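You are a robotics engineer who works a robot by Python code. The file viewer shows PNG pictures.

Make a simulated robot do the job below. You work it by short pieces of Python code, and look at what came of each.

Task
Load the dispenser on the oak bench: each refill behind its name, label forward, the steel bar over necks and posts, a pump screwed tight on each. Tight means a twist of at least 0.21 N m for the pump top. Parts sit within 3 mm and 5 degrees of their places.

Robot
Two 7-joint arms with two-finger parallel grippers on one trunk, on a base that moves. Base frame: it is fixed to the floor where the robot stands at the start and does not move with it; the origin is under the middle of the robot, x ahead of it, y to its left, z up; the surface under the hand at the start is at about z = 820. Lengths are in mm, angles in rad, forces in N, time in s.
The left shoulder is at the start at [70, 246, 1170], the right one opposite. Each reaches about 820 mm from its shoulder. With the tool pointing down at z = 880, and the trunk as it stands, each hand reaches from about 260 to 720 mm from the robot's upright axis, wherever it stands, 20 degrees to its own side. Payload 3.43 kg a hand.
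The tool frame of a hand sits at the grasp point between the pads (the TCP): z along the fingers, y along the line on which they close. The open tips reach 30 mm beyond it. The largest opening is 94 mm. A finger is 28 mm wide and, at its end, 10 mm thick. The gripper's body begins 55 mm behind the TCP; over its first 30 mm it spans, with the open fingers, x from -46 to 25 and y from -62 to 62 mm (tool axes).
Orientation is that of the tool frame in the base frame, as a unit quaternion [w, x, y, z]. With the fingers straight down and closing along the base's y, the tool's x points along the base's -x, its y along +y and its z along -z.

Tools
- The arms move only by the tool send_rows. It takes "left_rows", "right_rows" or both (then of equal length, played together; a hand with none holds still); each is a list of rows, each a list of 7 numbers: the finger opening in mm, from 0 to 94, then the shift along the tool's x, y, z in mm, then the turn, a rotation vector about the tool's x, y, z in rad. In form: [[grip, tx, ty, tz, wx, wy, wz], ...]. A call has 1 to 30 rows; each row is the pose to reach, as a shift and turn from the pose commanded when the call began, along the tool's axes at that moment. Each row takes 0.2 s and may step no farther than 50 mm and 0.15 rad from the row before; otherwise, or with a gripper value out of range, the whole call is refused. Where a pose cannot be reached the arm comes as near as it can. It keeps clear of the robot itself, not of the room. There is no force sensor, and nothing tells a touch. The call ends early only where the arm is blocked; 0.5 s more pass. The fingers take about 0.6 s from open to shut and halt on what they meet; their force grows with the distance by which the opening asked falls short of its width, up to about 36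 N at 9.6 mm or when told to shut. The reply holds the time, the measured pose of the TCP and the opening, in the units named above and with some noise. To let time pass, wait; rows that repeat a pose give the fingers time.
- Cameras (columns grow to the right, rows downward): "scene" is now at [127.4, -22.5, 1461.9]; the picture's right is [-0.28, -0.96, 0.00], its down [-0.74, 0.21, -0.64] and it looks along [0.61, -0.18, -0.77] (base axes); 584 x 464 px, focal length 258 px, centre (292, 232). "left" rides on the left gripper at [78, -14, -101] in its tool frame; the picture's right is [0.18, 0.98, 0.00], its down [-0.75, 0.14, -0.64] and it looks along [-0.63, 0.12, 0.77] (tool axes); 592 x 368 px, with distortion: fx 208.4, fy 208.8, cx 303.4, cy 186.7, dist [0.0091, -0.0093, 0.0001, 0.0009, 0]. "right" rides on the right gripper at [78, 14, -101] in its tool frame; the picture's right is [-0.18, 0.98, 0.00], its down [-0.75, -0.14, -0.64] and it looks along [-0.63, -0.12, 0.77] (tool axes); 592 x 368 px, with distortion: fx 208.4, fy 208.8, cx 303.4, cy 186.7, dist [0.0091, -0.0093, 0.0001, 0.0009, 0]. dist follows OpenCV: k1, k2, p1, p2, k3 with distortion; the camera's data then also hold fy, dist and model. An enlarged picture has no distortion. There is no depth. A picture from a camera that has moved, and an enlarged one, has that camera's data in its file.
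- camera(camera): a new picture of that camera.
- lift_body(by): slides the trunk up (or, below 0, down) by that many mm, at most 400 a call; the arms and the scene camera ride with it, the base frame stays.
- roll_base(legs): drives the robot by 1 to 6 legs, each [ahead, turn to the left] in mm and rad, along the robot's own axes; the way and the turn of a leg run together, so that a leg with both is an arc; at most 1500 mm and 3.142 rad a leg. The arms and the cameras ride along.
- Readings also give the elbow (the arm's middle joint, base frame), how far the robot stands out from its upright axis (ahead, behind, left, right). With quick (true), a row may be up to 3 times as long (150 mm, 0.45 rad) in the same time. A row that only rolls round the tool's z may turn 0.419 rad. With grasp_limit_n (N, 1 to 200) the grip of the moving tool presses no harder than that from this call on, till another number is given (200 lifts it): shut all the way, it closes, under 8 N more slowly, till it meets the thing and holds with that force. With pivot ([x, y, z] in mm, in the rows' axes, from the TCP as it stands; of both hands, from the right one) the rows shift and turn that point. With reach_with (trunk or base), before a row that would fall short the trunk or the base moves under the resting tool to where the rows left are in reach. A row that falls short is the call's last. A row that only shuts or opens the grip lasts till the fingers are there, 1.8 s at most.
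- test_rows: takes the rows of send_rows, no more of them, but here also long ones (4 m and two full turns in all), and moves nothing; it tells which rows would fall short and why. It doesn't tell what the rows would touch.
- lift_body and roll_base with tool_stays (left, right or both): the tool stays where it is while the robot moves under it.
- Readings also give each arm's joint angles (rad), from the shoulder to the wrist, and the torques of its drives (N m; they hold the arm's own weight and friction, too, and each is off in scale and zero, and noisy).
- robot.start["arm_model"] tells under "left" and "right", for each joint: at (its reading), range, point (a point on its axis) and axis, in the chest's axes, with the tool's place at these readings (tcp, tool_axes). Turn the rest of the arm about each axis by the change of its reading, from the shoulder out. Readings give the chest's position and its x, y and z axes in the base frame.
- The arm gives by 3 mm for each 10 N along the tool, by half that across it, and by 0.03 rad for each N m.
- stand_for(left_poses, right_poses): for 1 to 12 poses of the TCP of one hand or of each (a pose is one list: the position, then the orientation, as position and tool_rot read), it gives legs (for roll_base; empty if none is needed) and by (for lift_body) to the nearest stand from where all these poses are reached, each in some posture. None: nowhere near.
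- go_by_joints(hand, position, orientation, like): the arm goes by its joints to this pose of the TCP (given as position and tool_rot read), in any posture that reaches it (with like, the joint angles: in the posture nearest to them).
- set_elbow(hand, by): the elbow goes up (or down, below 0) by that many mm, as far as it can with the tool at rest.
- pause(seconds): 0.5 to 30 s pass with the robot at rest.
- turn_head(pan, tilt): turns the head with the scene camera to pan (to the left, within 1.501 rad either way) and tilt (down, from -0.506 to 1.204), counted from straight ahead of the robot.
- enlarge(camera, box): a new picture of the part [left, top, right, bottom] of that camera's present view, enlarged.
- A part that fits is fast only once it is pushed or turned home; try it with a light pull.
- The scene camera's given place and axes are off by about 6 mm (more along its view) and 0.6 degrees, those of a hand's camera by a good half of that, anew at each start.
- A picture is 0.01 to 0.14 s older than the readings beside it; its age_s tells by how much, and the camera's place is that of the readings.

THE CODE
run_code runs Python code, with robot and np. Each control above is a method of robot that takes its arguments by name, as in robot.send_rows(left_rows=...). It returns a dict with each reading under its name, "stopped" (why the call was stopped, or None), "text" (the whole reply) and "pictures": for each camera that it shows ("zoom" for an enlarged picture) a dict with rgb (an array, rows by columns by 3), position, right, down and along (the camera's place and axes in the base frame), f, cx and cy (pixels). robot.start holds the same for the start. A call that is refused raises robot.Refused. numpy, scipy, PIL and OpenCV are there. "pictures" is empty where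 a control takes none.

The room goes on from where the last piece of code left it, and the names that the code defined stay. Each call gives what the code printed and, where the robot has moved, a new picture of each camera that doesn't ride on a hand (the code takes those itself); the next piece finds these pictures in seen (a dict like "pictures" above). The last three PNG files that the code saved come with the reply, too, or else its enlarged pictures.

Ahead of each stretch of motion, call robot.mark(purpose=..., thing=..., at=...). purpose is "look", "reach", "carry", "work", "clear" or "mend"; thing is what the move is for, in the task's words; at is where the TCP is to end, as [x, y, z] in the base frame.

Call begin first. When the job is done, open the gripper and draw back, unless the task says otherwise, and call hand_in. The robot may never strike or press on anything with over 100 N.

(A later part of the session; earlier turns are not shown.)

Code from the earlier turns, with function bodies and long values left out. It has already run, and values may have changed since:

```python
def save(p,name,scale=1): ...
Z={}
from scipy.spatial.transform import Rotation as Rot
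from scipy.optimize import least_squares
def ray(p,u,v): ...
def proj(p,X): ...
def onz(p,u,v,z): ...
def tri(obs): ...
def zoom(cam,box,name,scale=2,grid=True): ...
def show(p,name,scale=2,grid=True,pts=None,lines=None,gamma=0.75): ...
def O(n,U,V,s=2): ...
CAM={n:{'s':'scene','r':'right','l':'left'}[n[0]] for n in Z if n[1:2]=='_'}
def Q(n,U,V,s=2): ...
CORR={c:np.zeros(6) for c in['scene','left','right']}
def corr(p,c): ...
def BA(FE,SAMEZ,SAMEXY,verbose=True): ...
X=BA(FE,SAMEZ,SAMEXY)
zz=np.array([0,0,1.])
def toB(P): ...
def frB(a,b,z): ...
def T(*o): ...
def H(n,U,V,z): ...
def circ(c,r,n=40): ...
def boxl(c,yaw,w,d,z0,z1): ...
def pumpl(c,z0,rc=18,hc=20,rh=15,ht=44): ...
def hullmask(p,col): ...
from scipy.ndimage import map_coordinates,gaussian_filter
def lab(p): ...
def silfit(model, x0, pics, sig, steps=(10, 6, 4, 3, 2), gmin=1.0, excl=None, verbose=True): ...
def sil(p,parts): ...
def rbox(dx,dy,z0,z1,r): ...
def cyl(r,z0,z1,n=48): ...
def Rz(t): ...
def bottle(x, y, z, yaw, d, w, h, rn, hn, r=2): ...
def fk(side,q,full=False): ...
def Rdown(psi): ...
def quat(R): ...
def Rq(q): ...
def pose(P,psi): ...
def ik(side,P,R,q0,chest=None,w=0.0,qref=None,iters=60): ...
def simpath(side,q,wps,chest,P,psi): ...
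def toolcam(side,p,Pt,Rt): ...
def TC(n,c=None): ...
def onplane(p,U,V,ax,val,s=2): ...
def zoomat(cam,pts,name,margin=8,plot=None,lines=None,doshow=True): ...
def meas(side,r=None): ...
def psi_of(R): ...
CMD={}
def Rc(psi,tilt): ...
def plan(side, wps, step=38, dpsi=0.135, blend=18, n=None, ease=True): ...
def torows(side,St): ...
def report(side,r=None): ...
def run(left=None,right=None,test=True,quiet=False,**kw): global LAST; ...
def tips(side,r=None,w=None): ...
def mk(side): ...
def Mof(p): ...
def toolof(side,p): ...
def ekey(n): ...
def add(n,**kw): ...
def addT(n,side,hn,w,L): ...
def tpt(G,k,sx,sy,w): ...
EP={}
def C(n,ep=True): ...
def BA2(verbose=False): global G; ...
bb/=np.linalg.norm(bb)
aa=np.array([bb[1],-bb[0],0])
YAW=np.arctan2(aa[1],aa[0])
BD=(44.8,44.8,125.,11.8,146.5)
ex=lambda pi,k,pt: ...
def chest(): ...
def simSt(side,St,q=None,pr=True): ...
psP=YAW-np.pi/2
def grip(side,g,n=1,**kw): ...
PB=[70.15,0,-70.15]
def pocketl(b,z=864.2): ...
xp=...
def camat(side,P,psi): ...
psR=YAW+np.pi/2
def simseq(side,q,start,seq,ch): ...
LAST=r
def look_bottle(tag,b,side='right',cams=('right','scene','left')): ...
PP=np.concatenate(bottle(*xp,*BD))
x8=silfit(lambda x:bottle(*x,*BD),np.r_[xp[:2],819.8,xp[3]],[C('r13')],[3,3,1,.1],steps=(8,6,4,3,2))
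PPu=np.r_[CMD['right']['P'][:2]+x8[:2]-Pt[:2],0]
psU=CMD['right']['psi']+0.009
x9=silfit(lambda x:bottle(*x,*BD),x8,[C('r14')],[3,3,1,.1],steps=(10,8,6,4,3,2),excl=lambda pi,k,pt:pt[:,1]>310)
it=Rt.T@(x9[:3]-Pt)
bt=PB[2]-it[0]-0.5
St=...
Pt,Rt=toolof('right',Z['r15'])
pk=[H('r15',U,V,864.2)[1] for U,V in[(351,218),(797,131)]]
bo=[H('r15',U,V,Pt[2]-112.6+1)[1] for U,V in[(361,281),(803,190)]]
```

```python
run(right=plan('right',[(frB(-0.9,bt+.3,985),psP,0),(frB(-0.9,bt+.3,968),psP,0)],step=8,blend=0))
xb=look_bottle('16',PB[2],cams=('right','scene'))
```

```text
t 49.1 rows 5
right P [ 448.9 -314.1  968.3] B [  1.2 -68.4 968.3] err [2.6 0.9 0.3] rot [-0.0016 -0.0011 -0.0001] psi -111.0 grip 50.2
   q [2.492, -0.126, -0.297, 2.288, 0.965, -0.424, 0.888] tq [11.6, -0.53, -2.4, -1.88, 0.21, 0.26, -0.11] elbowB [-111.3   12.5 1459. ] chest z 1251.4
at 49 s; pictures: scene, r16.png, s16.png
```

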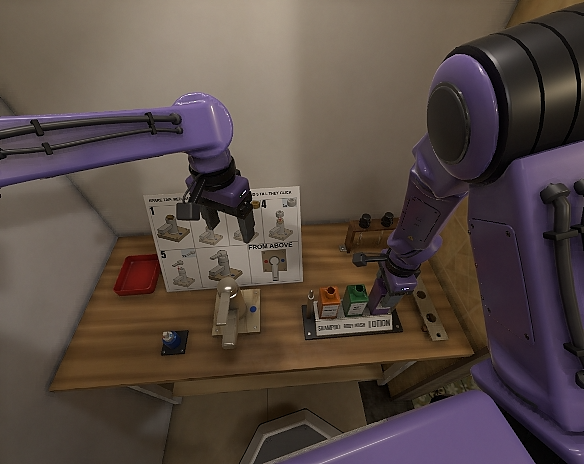

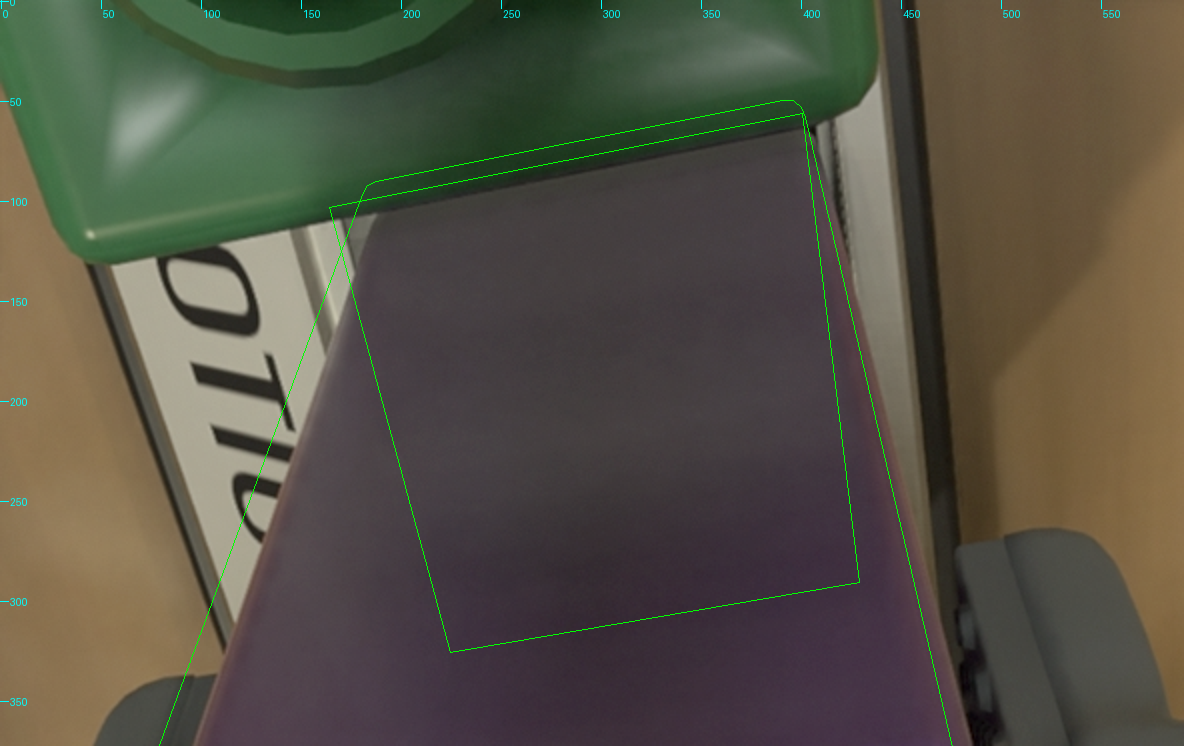

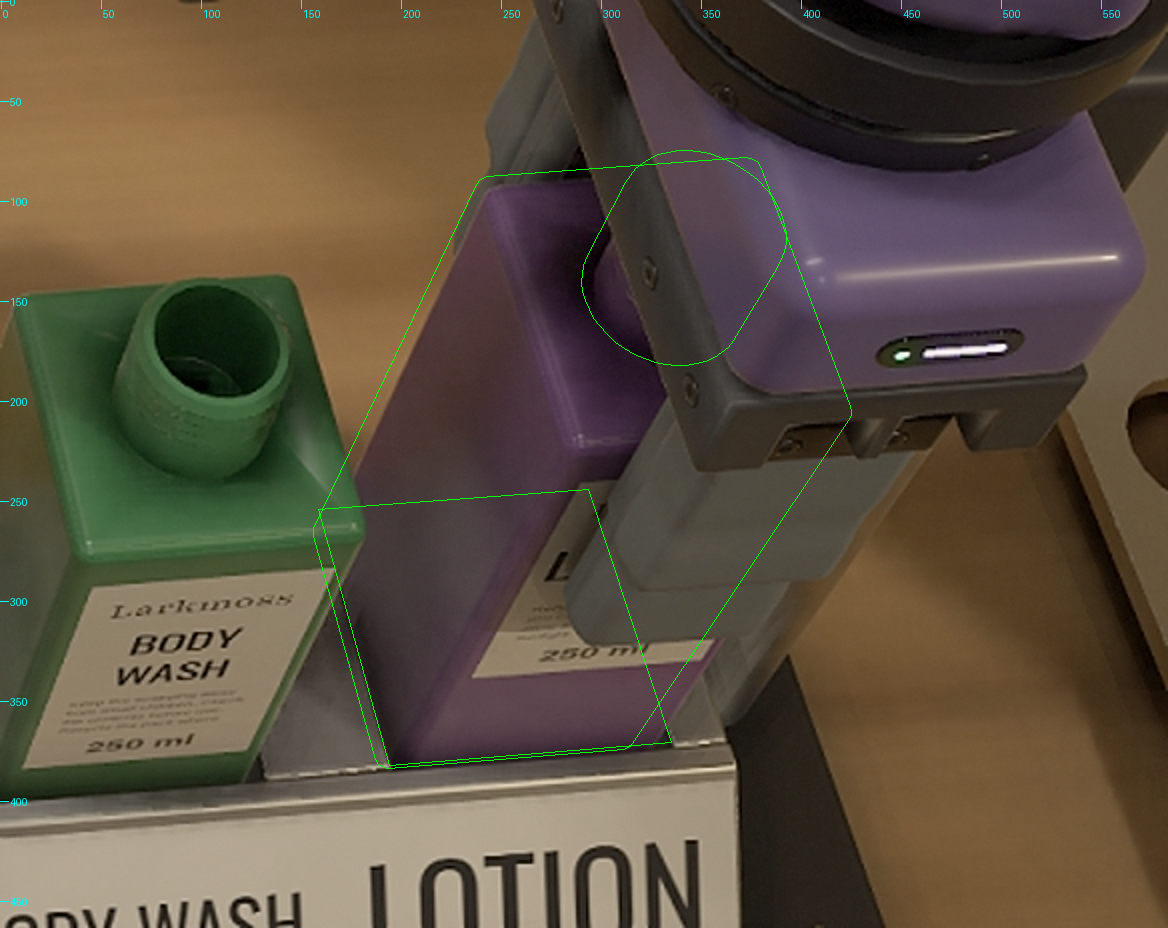

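```python
run(right=plan('right',[(frB(-0.9,bt+.4,942),psP,0)],step=11))
BARP=np.array([X[k] for k in['barF','bar1','bar2','bar3','barN']])
print([toB(v) for v in BARP])
zoomat('scene',np.r_[BARP[2:],[BARP[4]-25*aa]],'s17',margin=10,plot=BARP)
xb=np.r_[frB(0,PB[2],828.8),YAW+np.pi];BP=np.concatenate(bottle(*xb,*BD))
zoomat('left',np.r_[BP,[frB(0,70,980)],BARP[3:]],'l17',margin=8,doshow=False)
show(C('l17'),'l17',lines=sum([sil(C('l17'),bottle(*frB(0,b,828.8),YAW+np.pi,*BD)) for b in PB],[]),pts=BARP)
zoomat('left',np.r_[BARP[3:],[BARP[4]-25*aa]],'l17b',margin=8,plot=BARP)
```

```text
t 50.4 rows 5
right P [ 447.7 -314.2  944.6] B [  0.1 -68.9 944.6] err [1.4 0.7 2.6] rot [-0.0022 -0.0039 -0.0013] psi -111.1 grip 50.2
   q [2.421, -0.059, -0.269, 2.26, 0.97, -0.328, 0.824] tq [10.04, -0.65, -1.26, -0.47, 0.19, 0.01, -0.1] elbowB [ -94.3   -0.2 1448.1] chest z 1251.2
[array([ 152.2, -219.9,  838.2]), array([ 105.2, -220.1,  838.2]), array([  34.8, -219.9,  838.2]), array([ -35. , -220.2,  838.2]), array([ -81.9, -220.2,  838.2])]
at 50 s; pictures: scene, s17.png, l17.png, l17b.png
```

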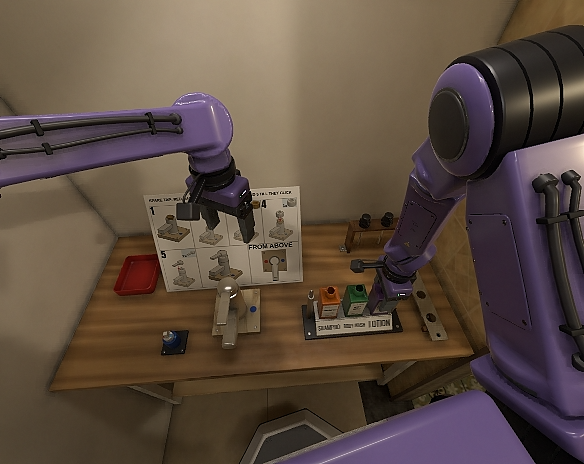

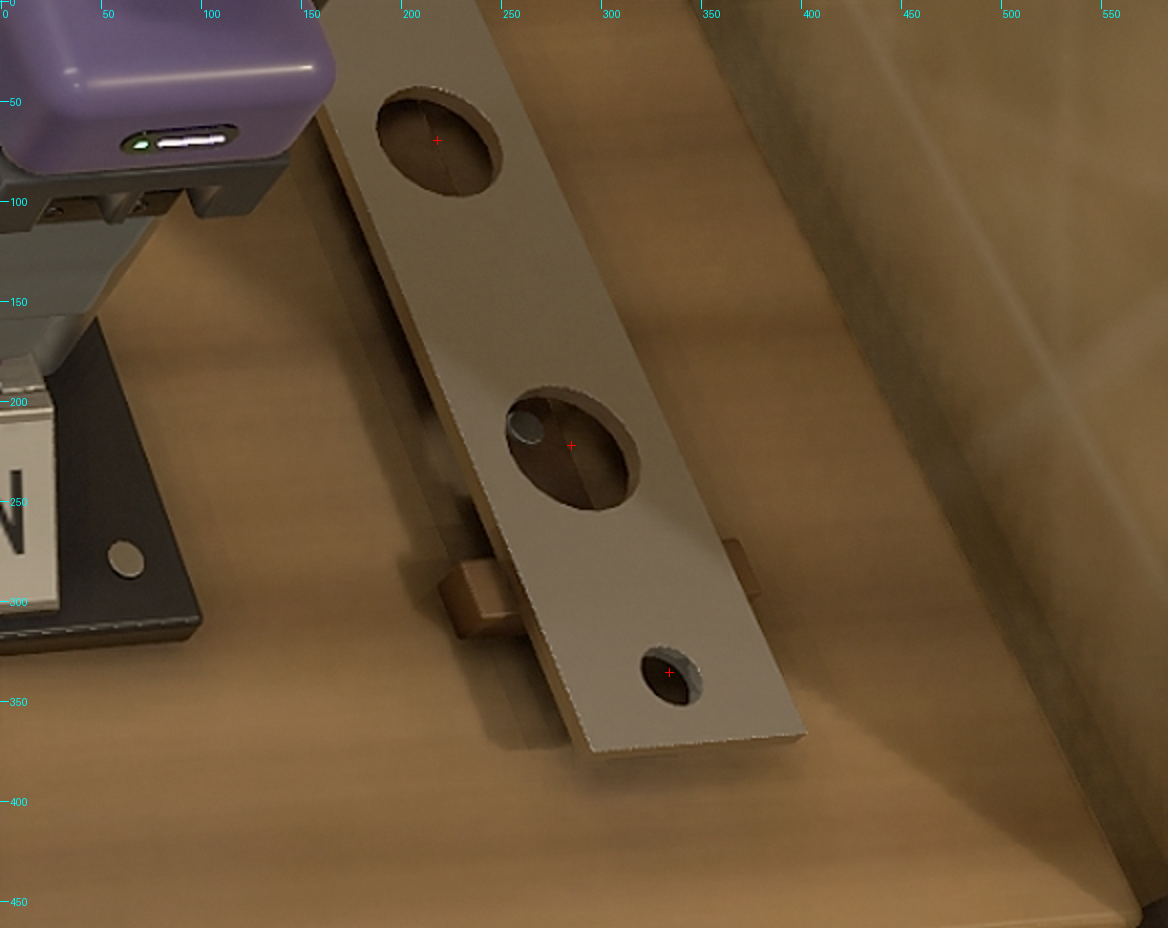

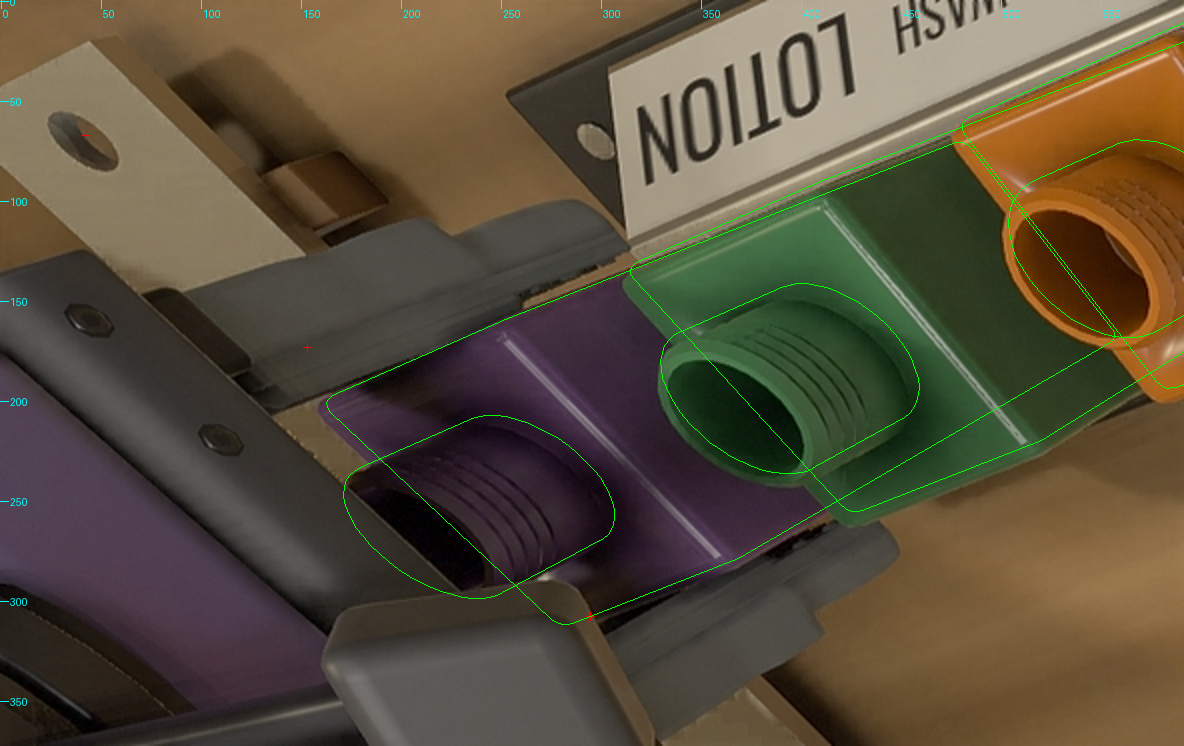

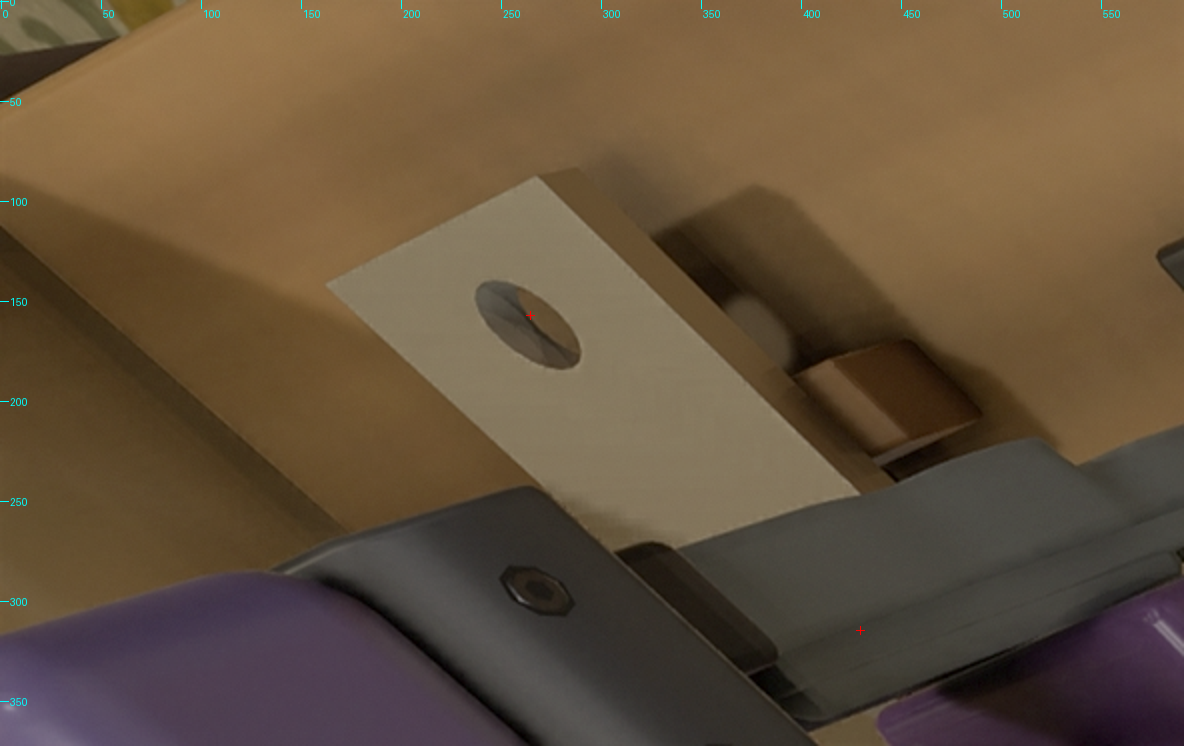

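```python
top=H('l17b',538,177,838.2)[0];o,d=ray(C('l17b'),581/2-.5,167/2-.5);t=((top-o)[:2]@d[:2])/(d[:2]@d[:2]);print('thick',838.2-(o+t*d)[2])
print('corners',H('s17',592,750,838.2)[1],H('s17',807,733,838.2)[1])
def fitcirc(n,pts,z):
    Pn=np.array([H(n,U,V,z)[0][:2] for U,V in pts]);A=np.c_[2*Pn,np.ones(len(Pn))];s=np.linalg.lstsq(A,(Pn**2).sum(1),rcond=None)[0]
    return toB([s[0],s[1],z]),round(2*np.sqrt(s[2]+s[0]**2+s[1]**2),1)
print('big',fitcirc('s17',[(505,428),(552,386),(640,468),(594,511)],838.2),'small',fitcirc('s17',[(641,667),(663,646),(703,685),(682,706)],838.2))
print('pin',np.linalg.norm(H('s7',226,200,975)[0]-H('s7',306,200,975)[0]),'post',np.linalg.norm(H('s7',196,272,955)[0]-H('s7',319,272,955)[0]))
print('rest',H('l17b',832,361,833)[1],H('l17b',905,440,833)[1],H('l17b',910,338,819)[1],H('l17b',983,417,819)[1])
robot.mark(purpose='clear',thing='lotion refill',at=[float(v) for v in frB(0,PB[2],1030)])
grip('right',72)
PBar=X['bar2']*[1,1,0]
keep=dict(CMD['right'])
St=plan('right',[(frB(-0.9,bt+.4,1030),psP,70),(frB(35,-220,1035),YAW-.15,66),(frB(35,-220,940),YAW,64)],blend=14,dpsi=.14)
q=simSt('right',St);print(np.array([np.r_[toB(s[:3]),np.degrees(s[3])] for s in St]).round(0))
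```

```text
thick 6.334069383556425
corners [ -95.2 -198.3  838.2] [ -95.4 -242.1  838.2]
big (array([ -35.5, -220.2,  838.2]), np.float64(26.7)) small (array([ -82.5, -220.3,  838.2]), np.float64(11.7))
pin 9.884331034521288 post 15.654072952429983
rest [ -64.5 -190.7  833. ] [ -53.2 -191.5  833. ] [ -64.7 -191.6  819. ] [ -53.1 -192.2  819. ]
t 51.0 rows 1
right P [ 446.7 -313.4  942.2] B [ -1.1 -68.5 942.2] err [0.4 1.5 0.2] rot [-0.0022 -0.0039 -0.0013] psi -111.1 grip 72.4
   q [2.417, -0.052, -0.265, 2.262, 0.97, -0.318, 0.813] tq [11.16, -0.74, -1.6, -1.21, 0.2, 0.28, -0.03] elbowB [ -91.7   -1.5 1446.5] chest z 1251.4
q end [ 2.45  0.43 -0.51  1.99  0.2  -0.41 -0.44] maxerr 0.0 elbow b range -147.7 14.0 end [ -90.9 -147.7 1432.8] j1max 2.71
[[  -1.  -70.  955. -111.]
 [  -1.  -70.  980. -111.]
 [  -1.  -71. 1016. -111.]
 [   2.  -80. 1030. -106.]
 [   5.  -95. 1031.  -98.]
 [   9. -110. 1031.  -90.]
 [  12. -124. 1032.  -82.]
 [  16. -139. 1032.  -74.]
 [  19. -154. 1033.  -66.]
 [  23. -168. 1033.  -58.]
 [  26. -183. 1034.  -50.]
 [  30. -198. 1034.  -42.]
 [  33. -212. 1034.  -34.]
 [  35. -220. 1015.  -28.]
 [  35. -220.  978.  -24.]
 [  35. -220.  953.  -22.]
 [  35. -220.  940.  -21.]]
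at 51 s; pictures: scene
```

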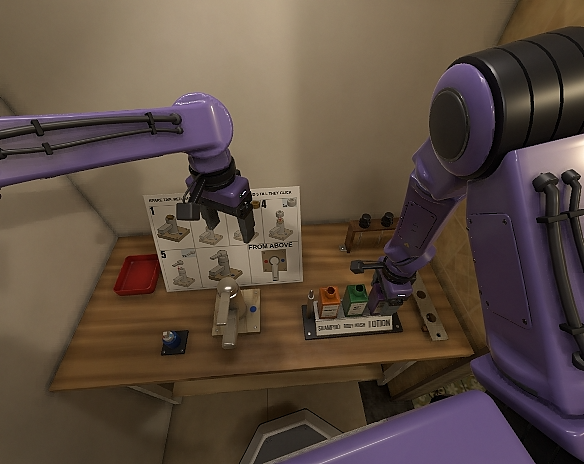

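```python
def armpts(side):
    ch=chest();P,R,pts,axs=fk(side,LAST[side+'_joint angles'],True);return pts@ch[1].T+ch[0],axs@ch[1].T
for side in('right','left'):
    pts,axs=armpts(side);P,R=meas(side);W=pts[5]
    n='s18'+side;zoomat('scene',np.array([W+[0,0,80],P,W+80*bb,W-80*bb,P+R@[110,0,-101]]),n,margin=10,doshow=False)
    L=[circ(W,60),circ(W,90),np.array([W,W+80*axs[5]]),np.array([pts[4],W,P]),circ(P+[0,0,70],77)]
    show(C(n),n,lines=L)
    print(side,toB(W),axs[5]@np.array([aa,bb,zz]).T)
ch=chest();_,_,pts,axs=fk('right',q,True);print('at bar: j6 axis',(axs@ch[1].T)[5]@np.array([aa,bb,zz]).T)
```

```text
right [   0.8  -69.2 1132.6] [-0.59254216 -0.62962469 -0.50245086]
left [  61.6  278.  1369. ] [-0.8165651  -0.29167942  0.4981919 ]
at bar: j6 axis [-0.36522309 -0.78513544 -0.5001824 ]
at 51 s; pictures: s18right.png, s18left.png
```

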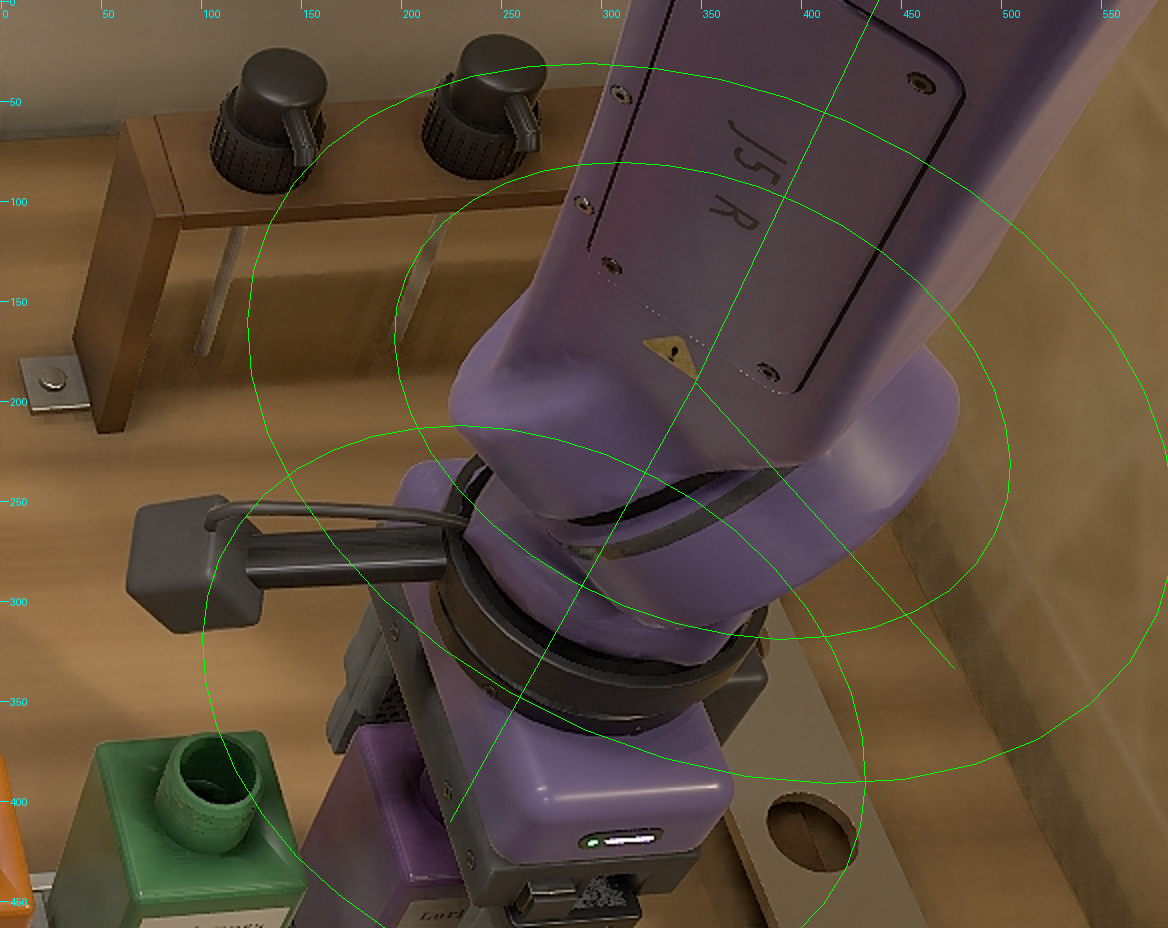

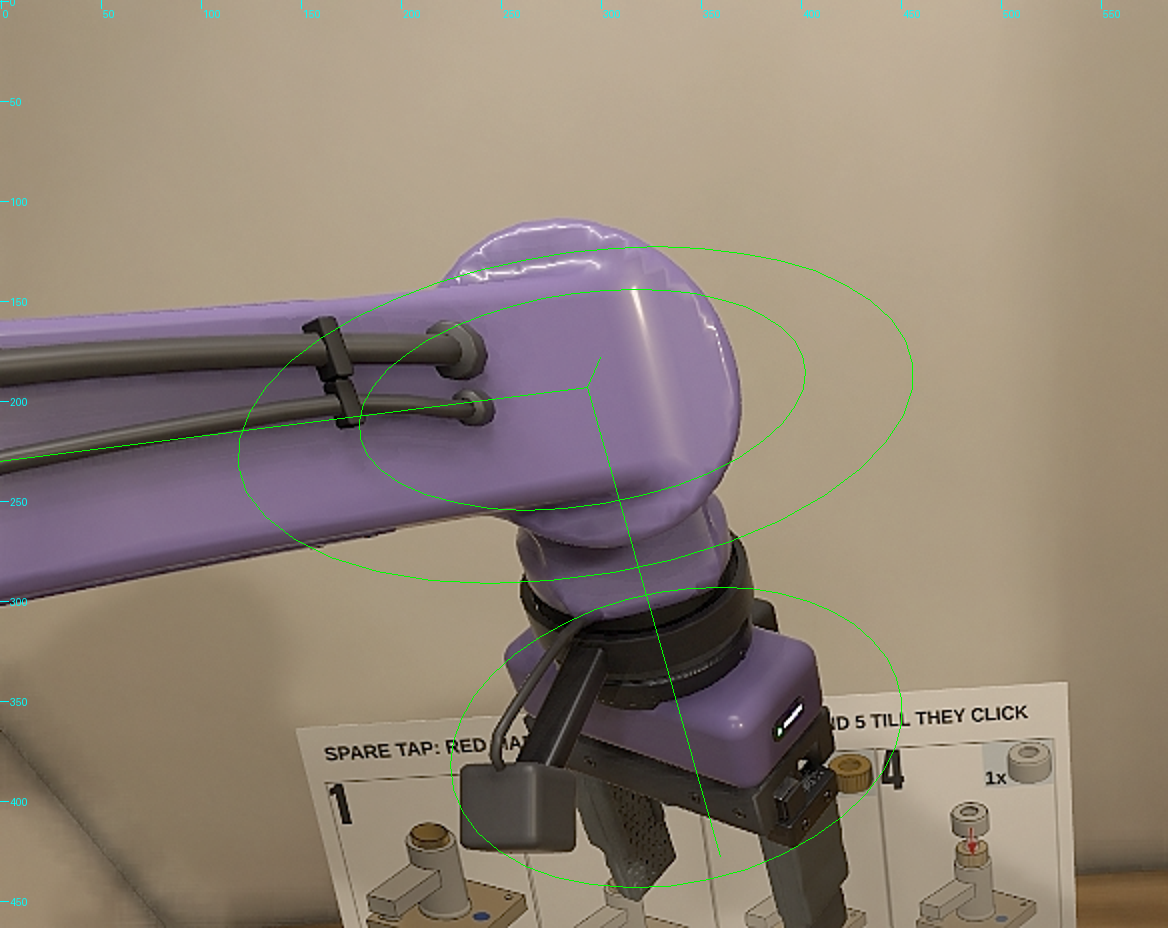

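```python
St=plan('right',[(frB(-0.9,bt+.4,1030),psP,70),(frB(35,-220,1035),YAW-.1,66),(frB(35,-220,985),YAW,64),(frB(35,-220,895),YAW,64)],blend=12,dpsi=.14)
q=simSt('right',St)
robot.mark(purpose='reach',thing='steel bar',at=[float(v) for v in frB(35,-220,860)])
run(right=St)
def barl(c,yaw,z):
    e=np.array([np.cos(yaw),np.sin(yaw),0]);c=np.array([c[0],c[1],z])
    return [circ(c+e*s,r) for s,r in[(-117.05,5.9),(-70.1,13.4),(0,13.4),(70.1,13.4),(117.05,5.9)]]+[boxl(c,yaw,43.8,260,z,z)[0]]
L=barl(X['bar2'],YAW,838.2)
zoomat('right',np.concatenate(L[:4]),'r19',margin=15,lines=L)
zoomat('scene',np.array([frB(a,b,z) for a in(-30,30) for b in(-125,125) for z in(860,990)]),'s19',margin=4,lines=sum([[circ(frB(0,b,975.8),9.3)] for b in PB],[]))
```

```text
q end [ 2.3   0.49 -0.44  1.92  0.2  -0.33 -0.48] maxerr 0.0 elbow b range -158.3 14.1 end [ -69.6 -158.3 1398.1] j1max 2.71
t 55.5 rows 19
right P [ 426.6 -466.   895.1] B [  34.9 -218.2  895.1] err [0.5 1.7 0.1] rot [ 0.0016 -0.0023 -0.0032] psi -21.2 grip 63.8
   q [2.321, 0.513, -0.435, 1.92, 0.108, -0.332, -0.396] tq [11.62, -4.88, 0.05, -1.54, 0.14, 0.26, -0.09] elbowB [ -76.  -164.  1396.3] chest z 1250.4
at 56 s; pictures: scene, r19.png, s19.png
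```

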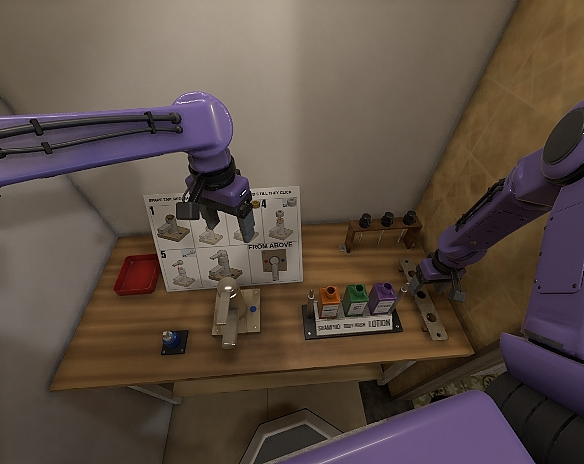

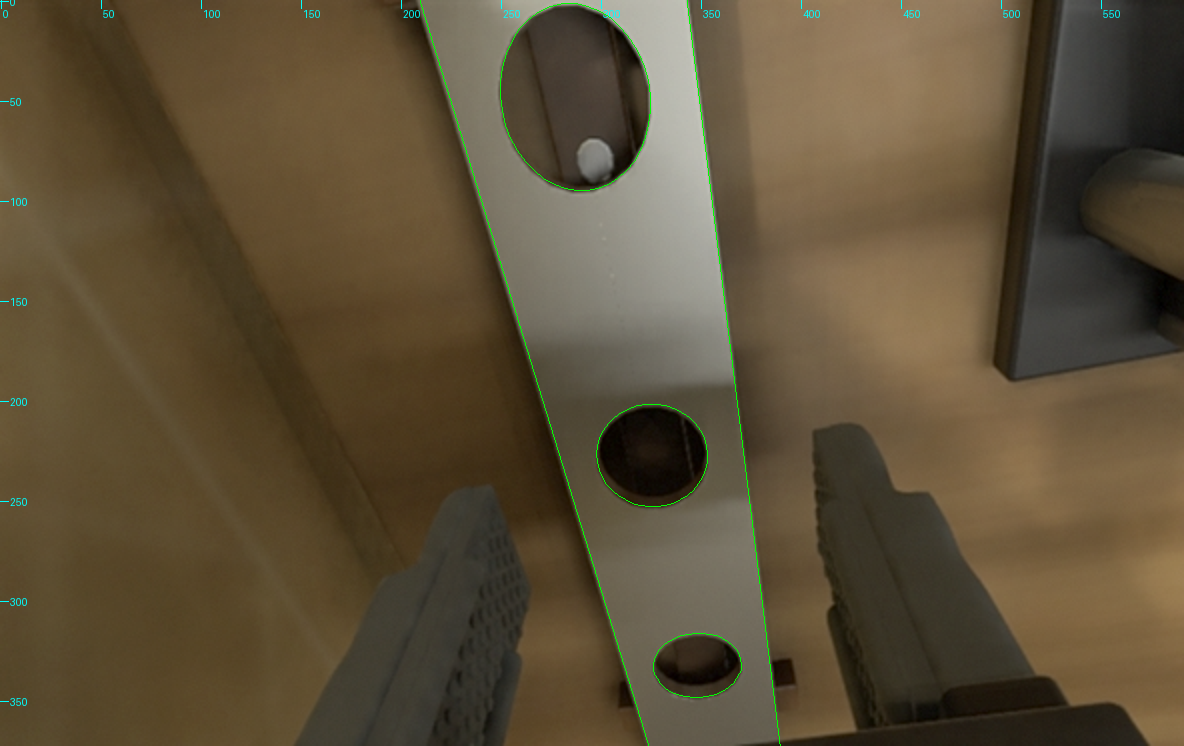

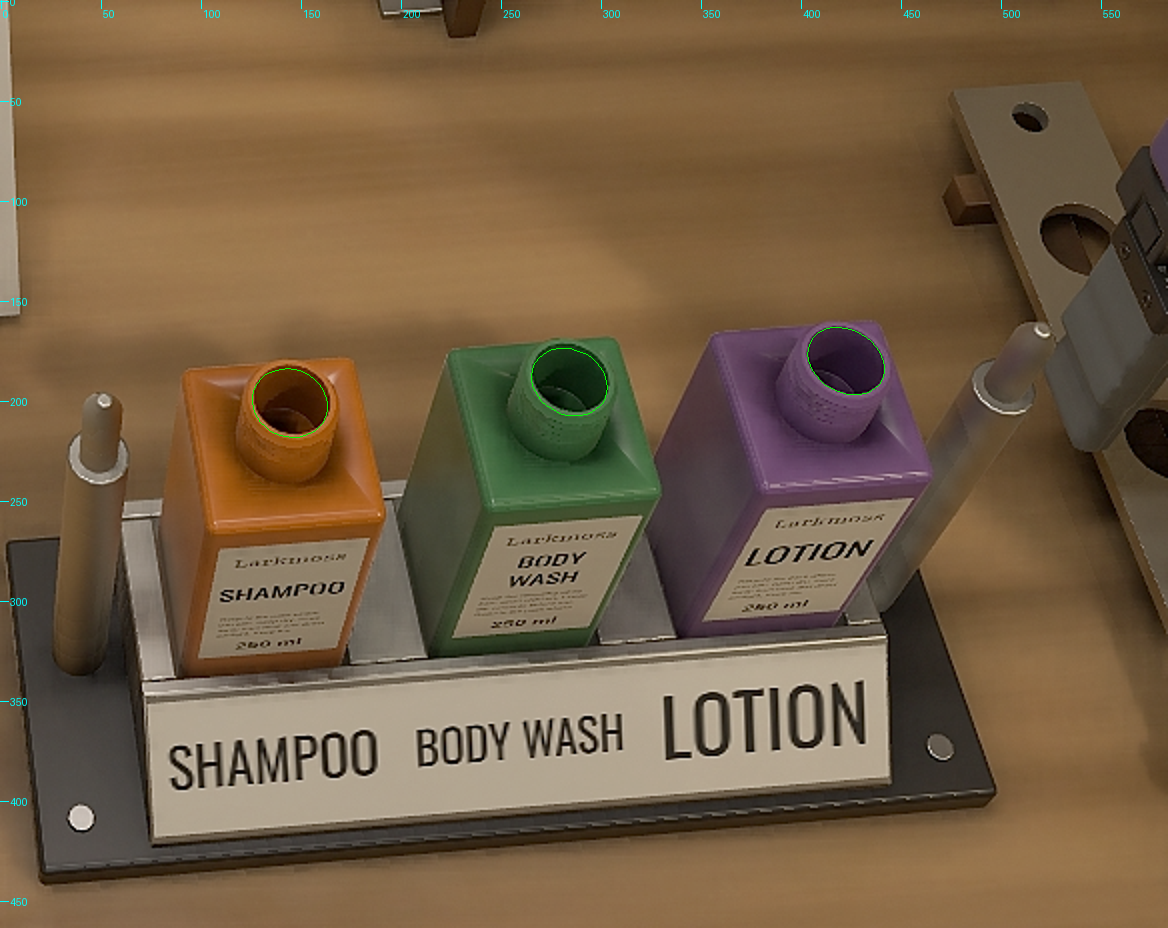

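```python
def curvefit(model,x0,pics,sig,steps=(6,4,3,2),gmin=1.5,excl=None,verbose=True):
    x=np.array(x0,float);x00=x.copy();labs=[lab(p) for p in pics]
    for w in steps:
        obs=[];Ls=model(x)
        for pi,(p,A) in enumerate(zip(pics,labs)):
            Hh,Ww=A.shape[:2]
            for k,Lk in enumerate(Ls):
                q=proj(p,Lk);d=np.gradient(q,axis=0);N=np.c_[d[:,1],-d[:,0]];N/=np.linalg.norm(N,axis=1)[:,None]+1e-9
                ok=(q[:,0]>w+2)&(q[:,0]<Ww-w-3)&(q[:,1]>w+2)&(q[:,1]<Hh-w-3)
                if excl is not None: ok&=~excl(pi,k,q)
                I=np.where(ok)[0]
                if len(I)==0: continue
                pt=q[I];N=N[I];ss=np.arange(-w-1,w+1.01,.25);sp=pt[:,None]+ss[None,:,None]*N[:,None]
                pr=np.stack([map_coordinates(A[...,c],[sp[...,1],sp[...,0]],order=1) for c in range(3)],-1)
                g=np.linalg.norm(pr[:,8:]-pr[:,:-8],axis=-1)/2;s2=ss[4:-4]
                b=(g*np.exp(-(s2/(1.5*w))**2)).argmax(1);gm=g[np.arange(len(b)),b];ok=(gm>gmin)&(b>0)&(b<len(s2)-1)
                obs.append((pi,k,I[ok],N[ok],(pt+s2[b][:,None]*N)[ok]))
        def res(y):
            Ls=model(y);r=[(y-x00)/np.array(sig)]
            for pi,k,I,N,tg in obs:
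                if len(I): r.append(((proj(pics[pi],Ls[k][I])-tg)*N).sum(1))
            return np.concatenate(r)
        s=least_squares(res,x,loss='cauchy',x_scale=np.array(sig));x=s.x
    if verbose: print('n',len(s.fun),'med',np.median(abs(s.fun)).round(2))
    return x
def barmodel(x):
    # x,y,z(top),yaw,pitch,roll
    R=Rz(x[3])@Rot.from_rotvec([x[5],x[4],0]).as_matrix();t=np.linspace(-128,128,60)
    L=[circ([s,0,0],r,60) for s,r in[(-117.05,5.9),(-70.1,13.4),(0,13.4),(70.1,13.4),(117.05,5.9)]]+[np.c_[t,t*0+s*21.9,t*0] for s in(1,-1)]
    return [l@R.T+x[:3] for l in L]
xr=curvefit(barmodel,np.r_[X['bar2'],YAW,0,0],[C('r19')],[3,3,3,.05,1e-4,1e-4])
Pt,Rt=toolof('right',Z['r19']);print(toB(xr[:3]),np.degrees(xr[3]),'tool',toB(Pt),np.degrees(psi_of(Rt)),'in tool',Rt.T@(xr[:3]-Pt))
zoomat('left',np.array([frB(a,b,z) for a in(-30,30) for b in(-125,125) for z in(940,990)]),'l19',margin=4)
```

```text
n 269 med 0.25
[  34.9 -220.   838.9] -20.9541214204543 tool [  35.  -218.   896.2] -21.143440074033453 in tool [ 0.07387295 -2.16373125 57.31404664]
at 56 s; pictures: l19.png
```

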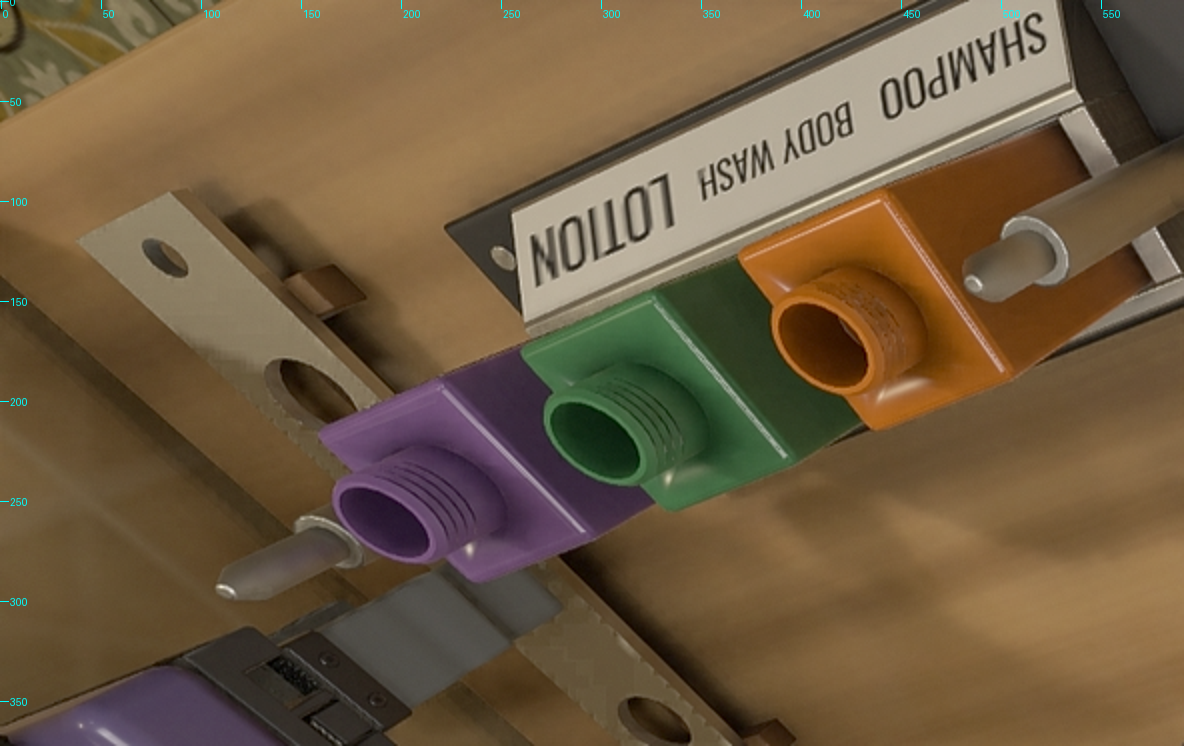

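```python
def reg(n,sig=(1,1,1,.0015,.0015,.0015),**kw):
    W=np.array([X[k] for k in kw]);uv=np.array(list(kw.values()))/2-.5
    f=lambda e: np.r_[((proj(corr(corr(Z[n],e),CORR[CAM[n]]),W)-uv)/.5).ravel(),e/np.array(sig)]
    s=least_squares(f,np.zeros(6),x_scale=np.array(sig));EP[ekey(n)]=s.x;print(n,s.x[:3].round(1),(s.x[3:]*1e3).round(1),'res',(s.fun[:-6]*.5).round(1))
reg('s19',tipL=(104,401),tipR=(1042,330),screwL=(81,817),screwR=(940,747),barF=(1030,118))
reg('l19',tipL=(974,284),tipR=(227,592),screwR=(503,258),barN=(165,258))
NK=[]
for b in PB:
    x=curvefit(lambda x:[circ(x[:3],x[3],60)],np.r_[frB(0.5,b,976.5),9.2],[C('s19'),C('l19')],[2,2,2,1],steps=(4,3,2));NK.append(x[:3]);print(toB(x[:3]),x[3].round(1))
for n in['s19','l19']: show(C(n),n,lines=[circ(c,9.2) for c in NK])
tb=CMD['right']['P']+(xr[:3]-Pt)*[1,1,0]*0.8
tb[2]=CMD['right']['P'][2]-57.3+22.0   # bar top 22 mm beyond the TCP: tips 2 mm under the bar
print(tb,toB(tb))
run(right=plan('right',[(tb,YAW+.002,60)],step=14))
L=barmodel(xr);zoomat('right',np.concatenate(L[1:4]),'r20',margin=15,doshow=False)
xr2=curvefit(barmodel,xr,[C('r20')],[3,3,3,.05,1e-4,1e-4],steps=(8,6,4,3,2));Pt,Rt=toolof('right',Z['r20']);print('in tool',Rt.T@(xr2[:3]-Pt),np.degrees(xr2[3]-psi_of(Rt)))
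show(C('r20'),'r20',lines=barmodel(xr2))
```

```text
s19 [ 0.  -0.1 -0.1] [ 0.3 -0.3 -0.3] res [ 0.1 -0.1  0.1  0.   0.   0.3 -0.3 -0.1  0.1 -0.2]
l19 [ 0.3 -1.2 -0.3] [-0.3  0.5  0.5] res [-0.1 -0.2 -0.1 -0.3  0.6  0.2 -0.3  0.2]
n 126 med 0.09
[  0.4  69.8 977.6] 9.4
n 117 med 0.12
[  0.7  -0.  977.7] 9.3
n 126 med 0.08
[ -0.3 -69.4 977.6] 9.4
[ 425.45181185 -469.20425294  859.7       ] [  35.  -221.6  859.7]
t 57.2 rows 5
right P [ 427.4 -467.9  859.9] B [  36.3 -219.7  859.9] err [1.9 1.3 0.2] rot [ 0.0036 -0.0027 -0.0032] psi -21.1 grip 60.0
   q [2.196, 0.562, -0.372, 1.848, 0.094, -0.279, -0.412] tq [11.73, -5.13, 0.1, -1.27, 0.16, 0.22, -0.04] elbowB [ -60.8 -171.7 1368.7] chest z 1250.4
n 211 med 0.25
in tool [-0.01582714 -0.24883313 20.62742697] 0.14820464057354812
at 57 s; pictures: scene, s19.png, l19.png, r20.png
```

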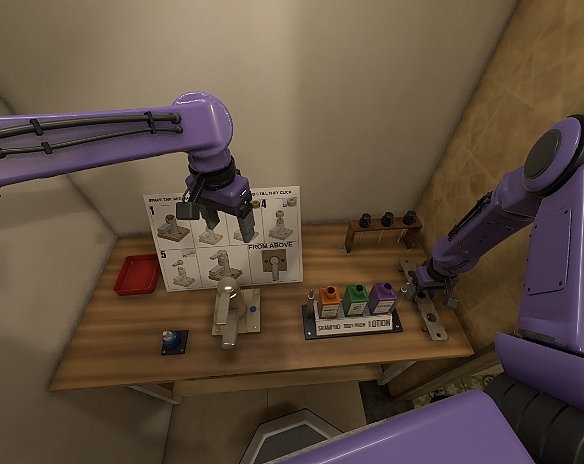

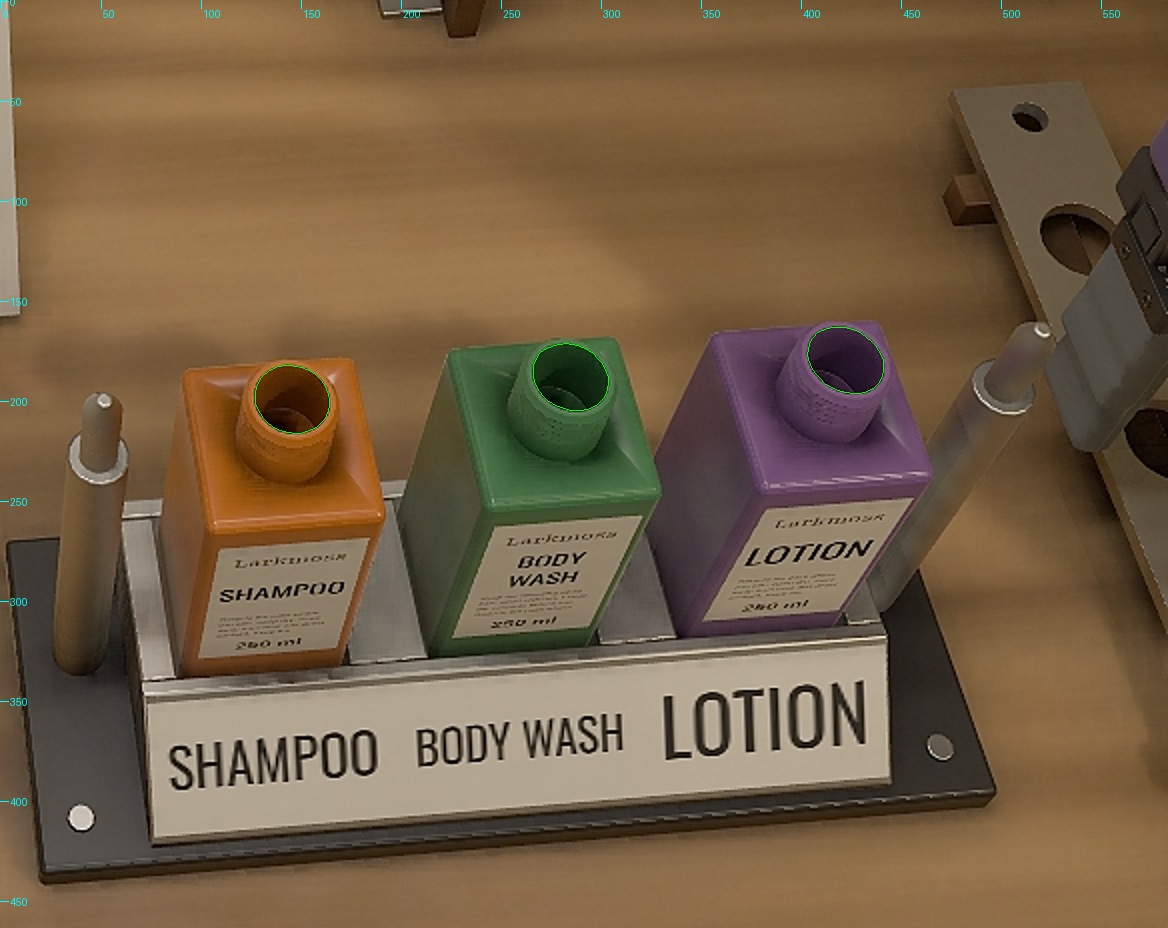

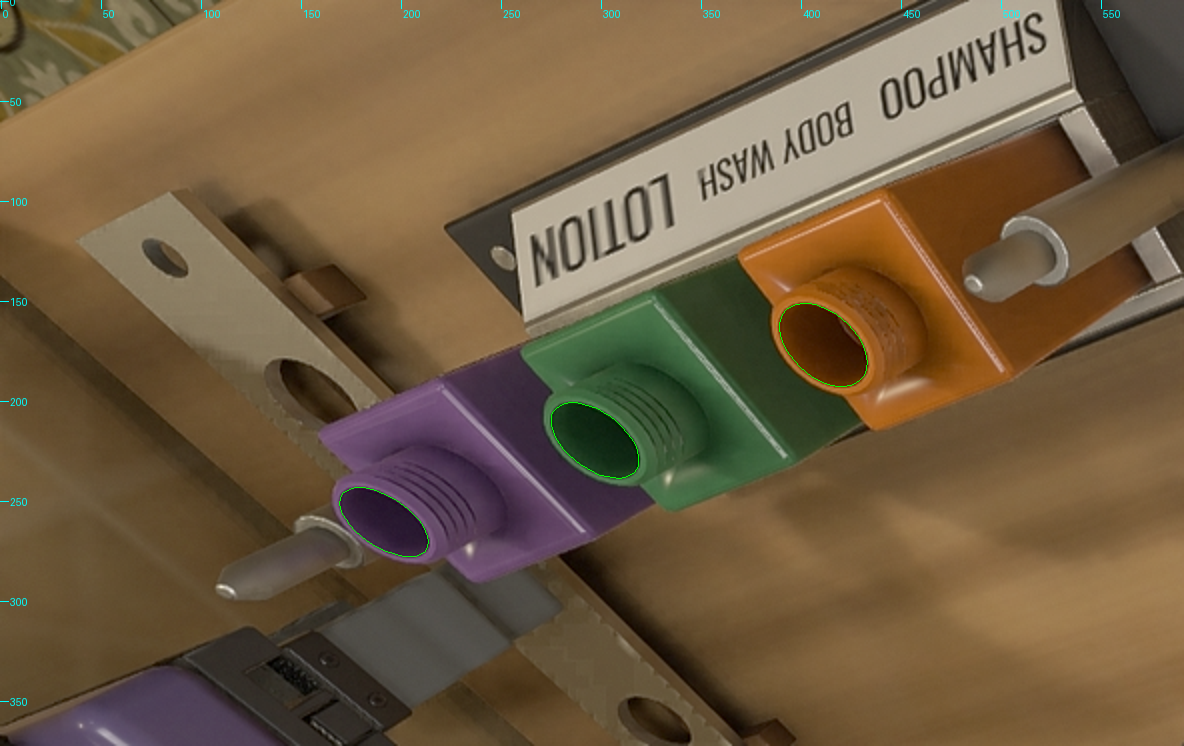

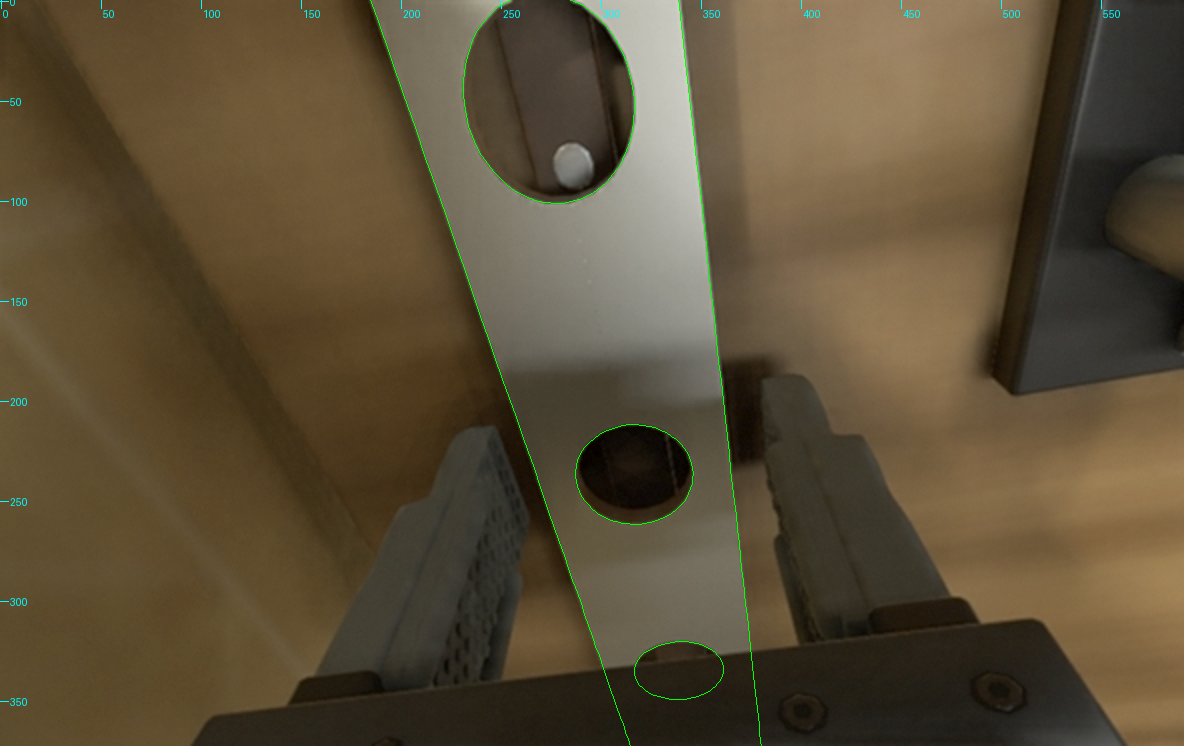

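```python
grip('right',0,grasp_limit_n=200)
assert 39<LAST['right_grip_width']<47
robot.mark(purpose='carry',thing='steel bar',at=[float(v) for v in frB(0,0,985)])
c0=CMD['right']['P'].copy()
St=plan('right',[(c0+[0,0,175],YAW,0),(frB(-0.7,-0.8,1040),psP,0),(frB(-0.7,-0.8,1021),psP,0)],blend=10,step=30,dpsi=.12)
simSt('right',St);print(np.array([np.r_[toB(s[:3]),np.degrees(s[3])] for s in St]).round(0))
run(right=St)
P,R=meas('right');xr3=np.r_[P+R@[0,0,20.6],psi_of(R),0,0];L=barmodel(xr3)
zoomat('right',np.concatenate(L[1:4]),'r21',margin=15,doshow=False)
zoomat('scene',np.concatenate(L[:5]),'s21',margin=8,doshow=False);zoomat('left',np.concatenate(L[:5]),'l21',margin=8,doshow=False)
for n in['r21','s21','l21']: show(C(n),n,lines=L,pts=[X['tipL'],X['tipR']])
```

```text
t 58.2 rows 1
right P [ 427.5 -467.9  859.9] B [  36.4 -219.6  859.9] err [2.  1.3 0.2] rot [ 0.0036 -0.0027 -0.0052] psi -21.2 grip 43.1
   q [2.196, 0.562, -0.37, 1.847, 0.094, -0.279, -0.412] tq [11.71, -4.54, 0.07, -1.25, 0.12, 0.32, -0.12] elbowB [ -60.8 -171.7 1368.7] chest z 1250.4
q end [ 2.73 -0.13 -0.07  2.32  0.47 -0.51  1.58] maxerr 0.0 elbow b range -169.8 20.6 end [-167.9    9.  1502. ] j1max 2.78
[[  35. -222.  870.  -21.]
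 [  35. -222.  889.  -21.]
 [  35. -222.  918.  -21.]
 [  35. -222.  948.  -21.]
 [  35. -222.  977.  -21.]
 [  35. -222. 1006.  -21.]
 [  35. -219. 1031.  -22.]
 [  32. -204. 1035.  -28.]
 [  30. -188. 1036.  -35.]
 [  27. -172. 1036.  -41.]
 [  24. -155. 1036.  -48.]
 [  22. -139. 1037.  -55.]
 [  19. -122. 1037.  -62.]
 [  16. -106. 1038.  -68.]
 [  14.  -89. 1038.  -75.]
 [  11.  -73. 1038.  -82.]
 [   8.  -56. 1039.  -88.]
 [   6.  -40. 1039.  -95.]
 [   3.  -23. 1040. -102.]
 [   0.   -7. 1039. -108.]
 [  -1.   -1. 1030. -111.]
 [  -1.   -1. 1021. -111.]]
t 63.3 rows 22
right P [ 472.1 -250.3 1021.2] B [  -0.    -0.5 1021.2] err [0.7 0.  0.2] rot [0.0005 0.0028 0.0015] psi -110.9 grip 43.5
   q [2.717, -0.25, -0.099, 2.313, 0.738, -0.567, 1.388] tq [10.73, 1.41, -2.29, -2.53, 0.12, 0.28, -0.03] elbowB [-174.2   38.3 1496.1] chest z 1250.9
at 63 s; pictures: scene, r21.png, s21.png, l21.png
```

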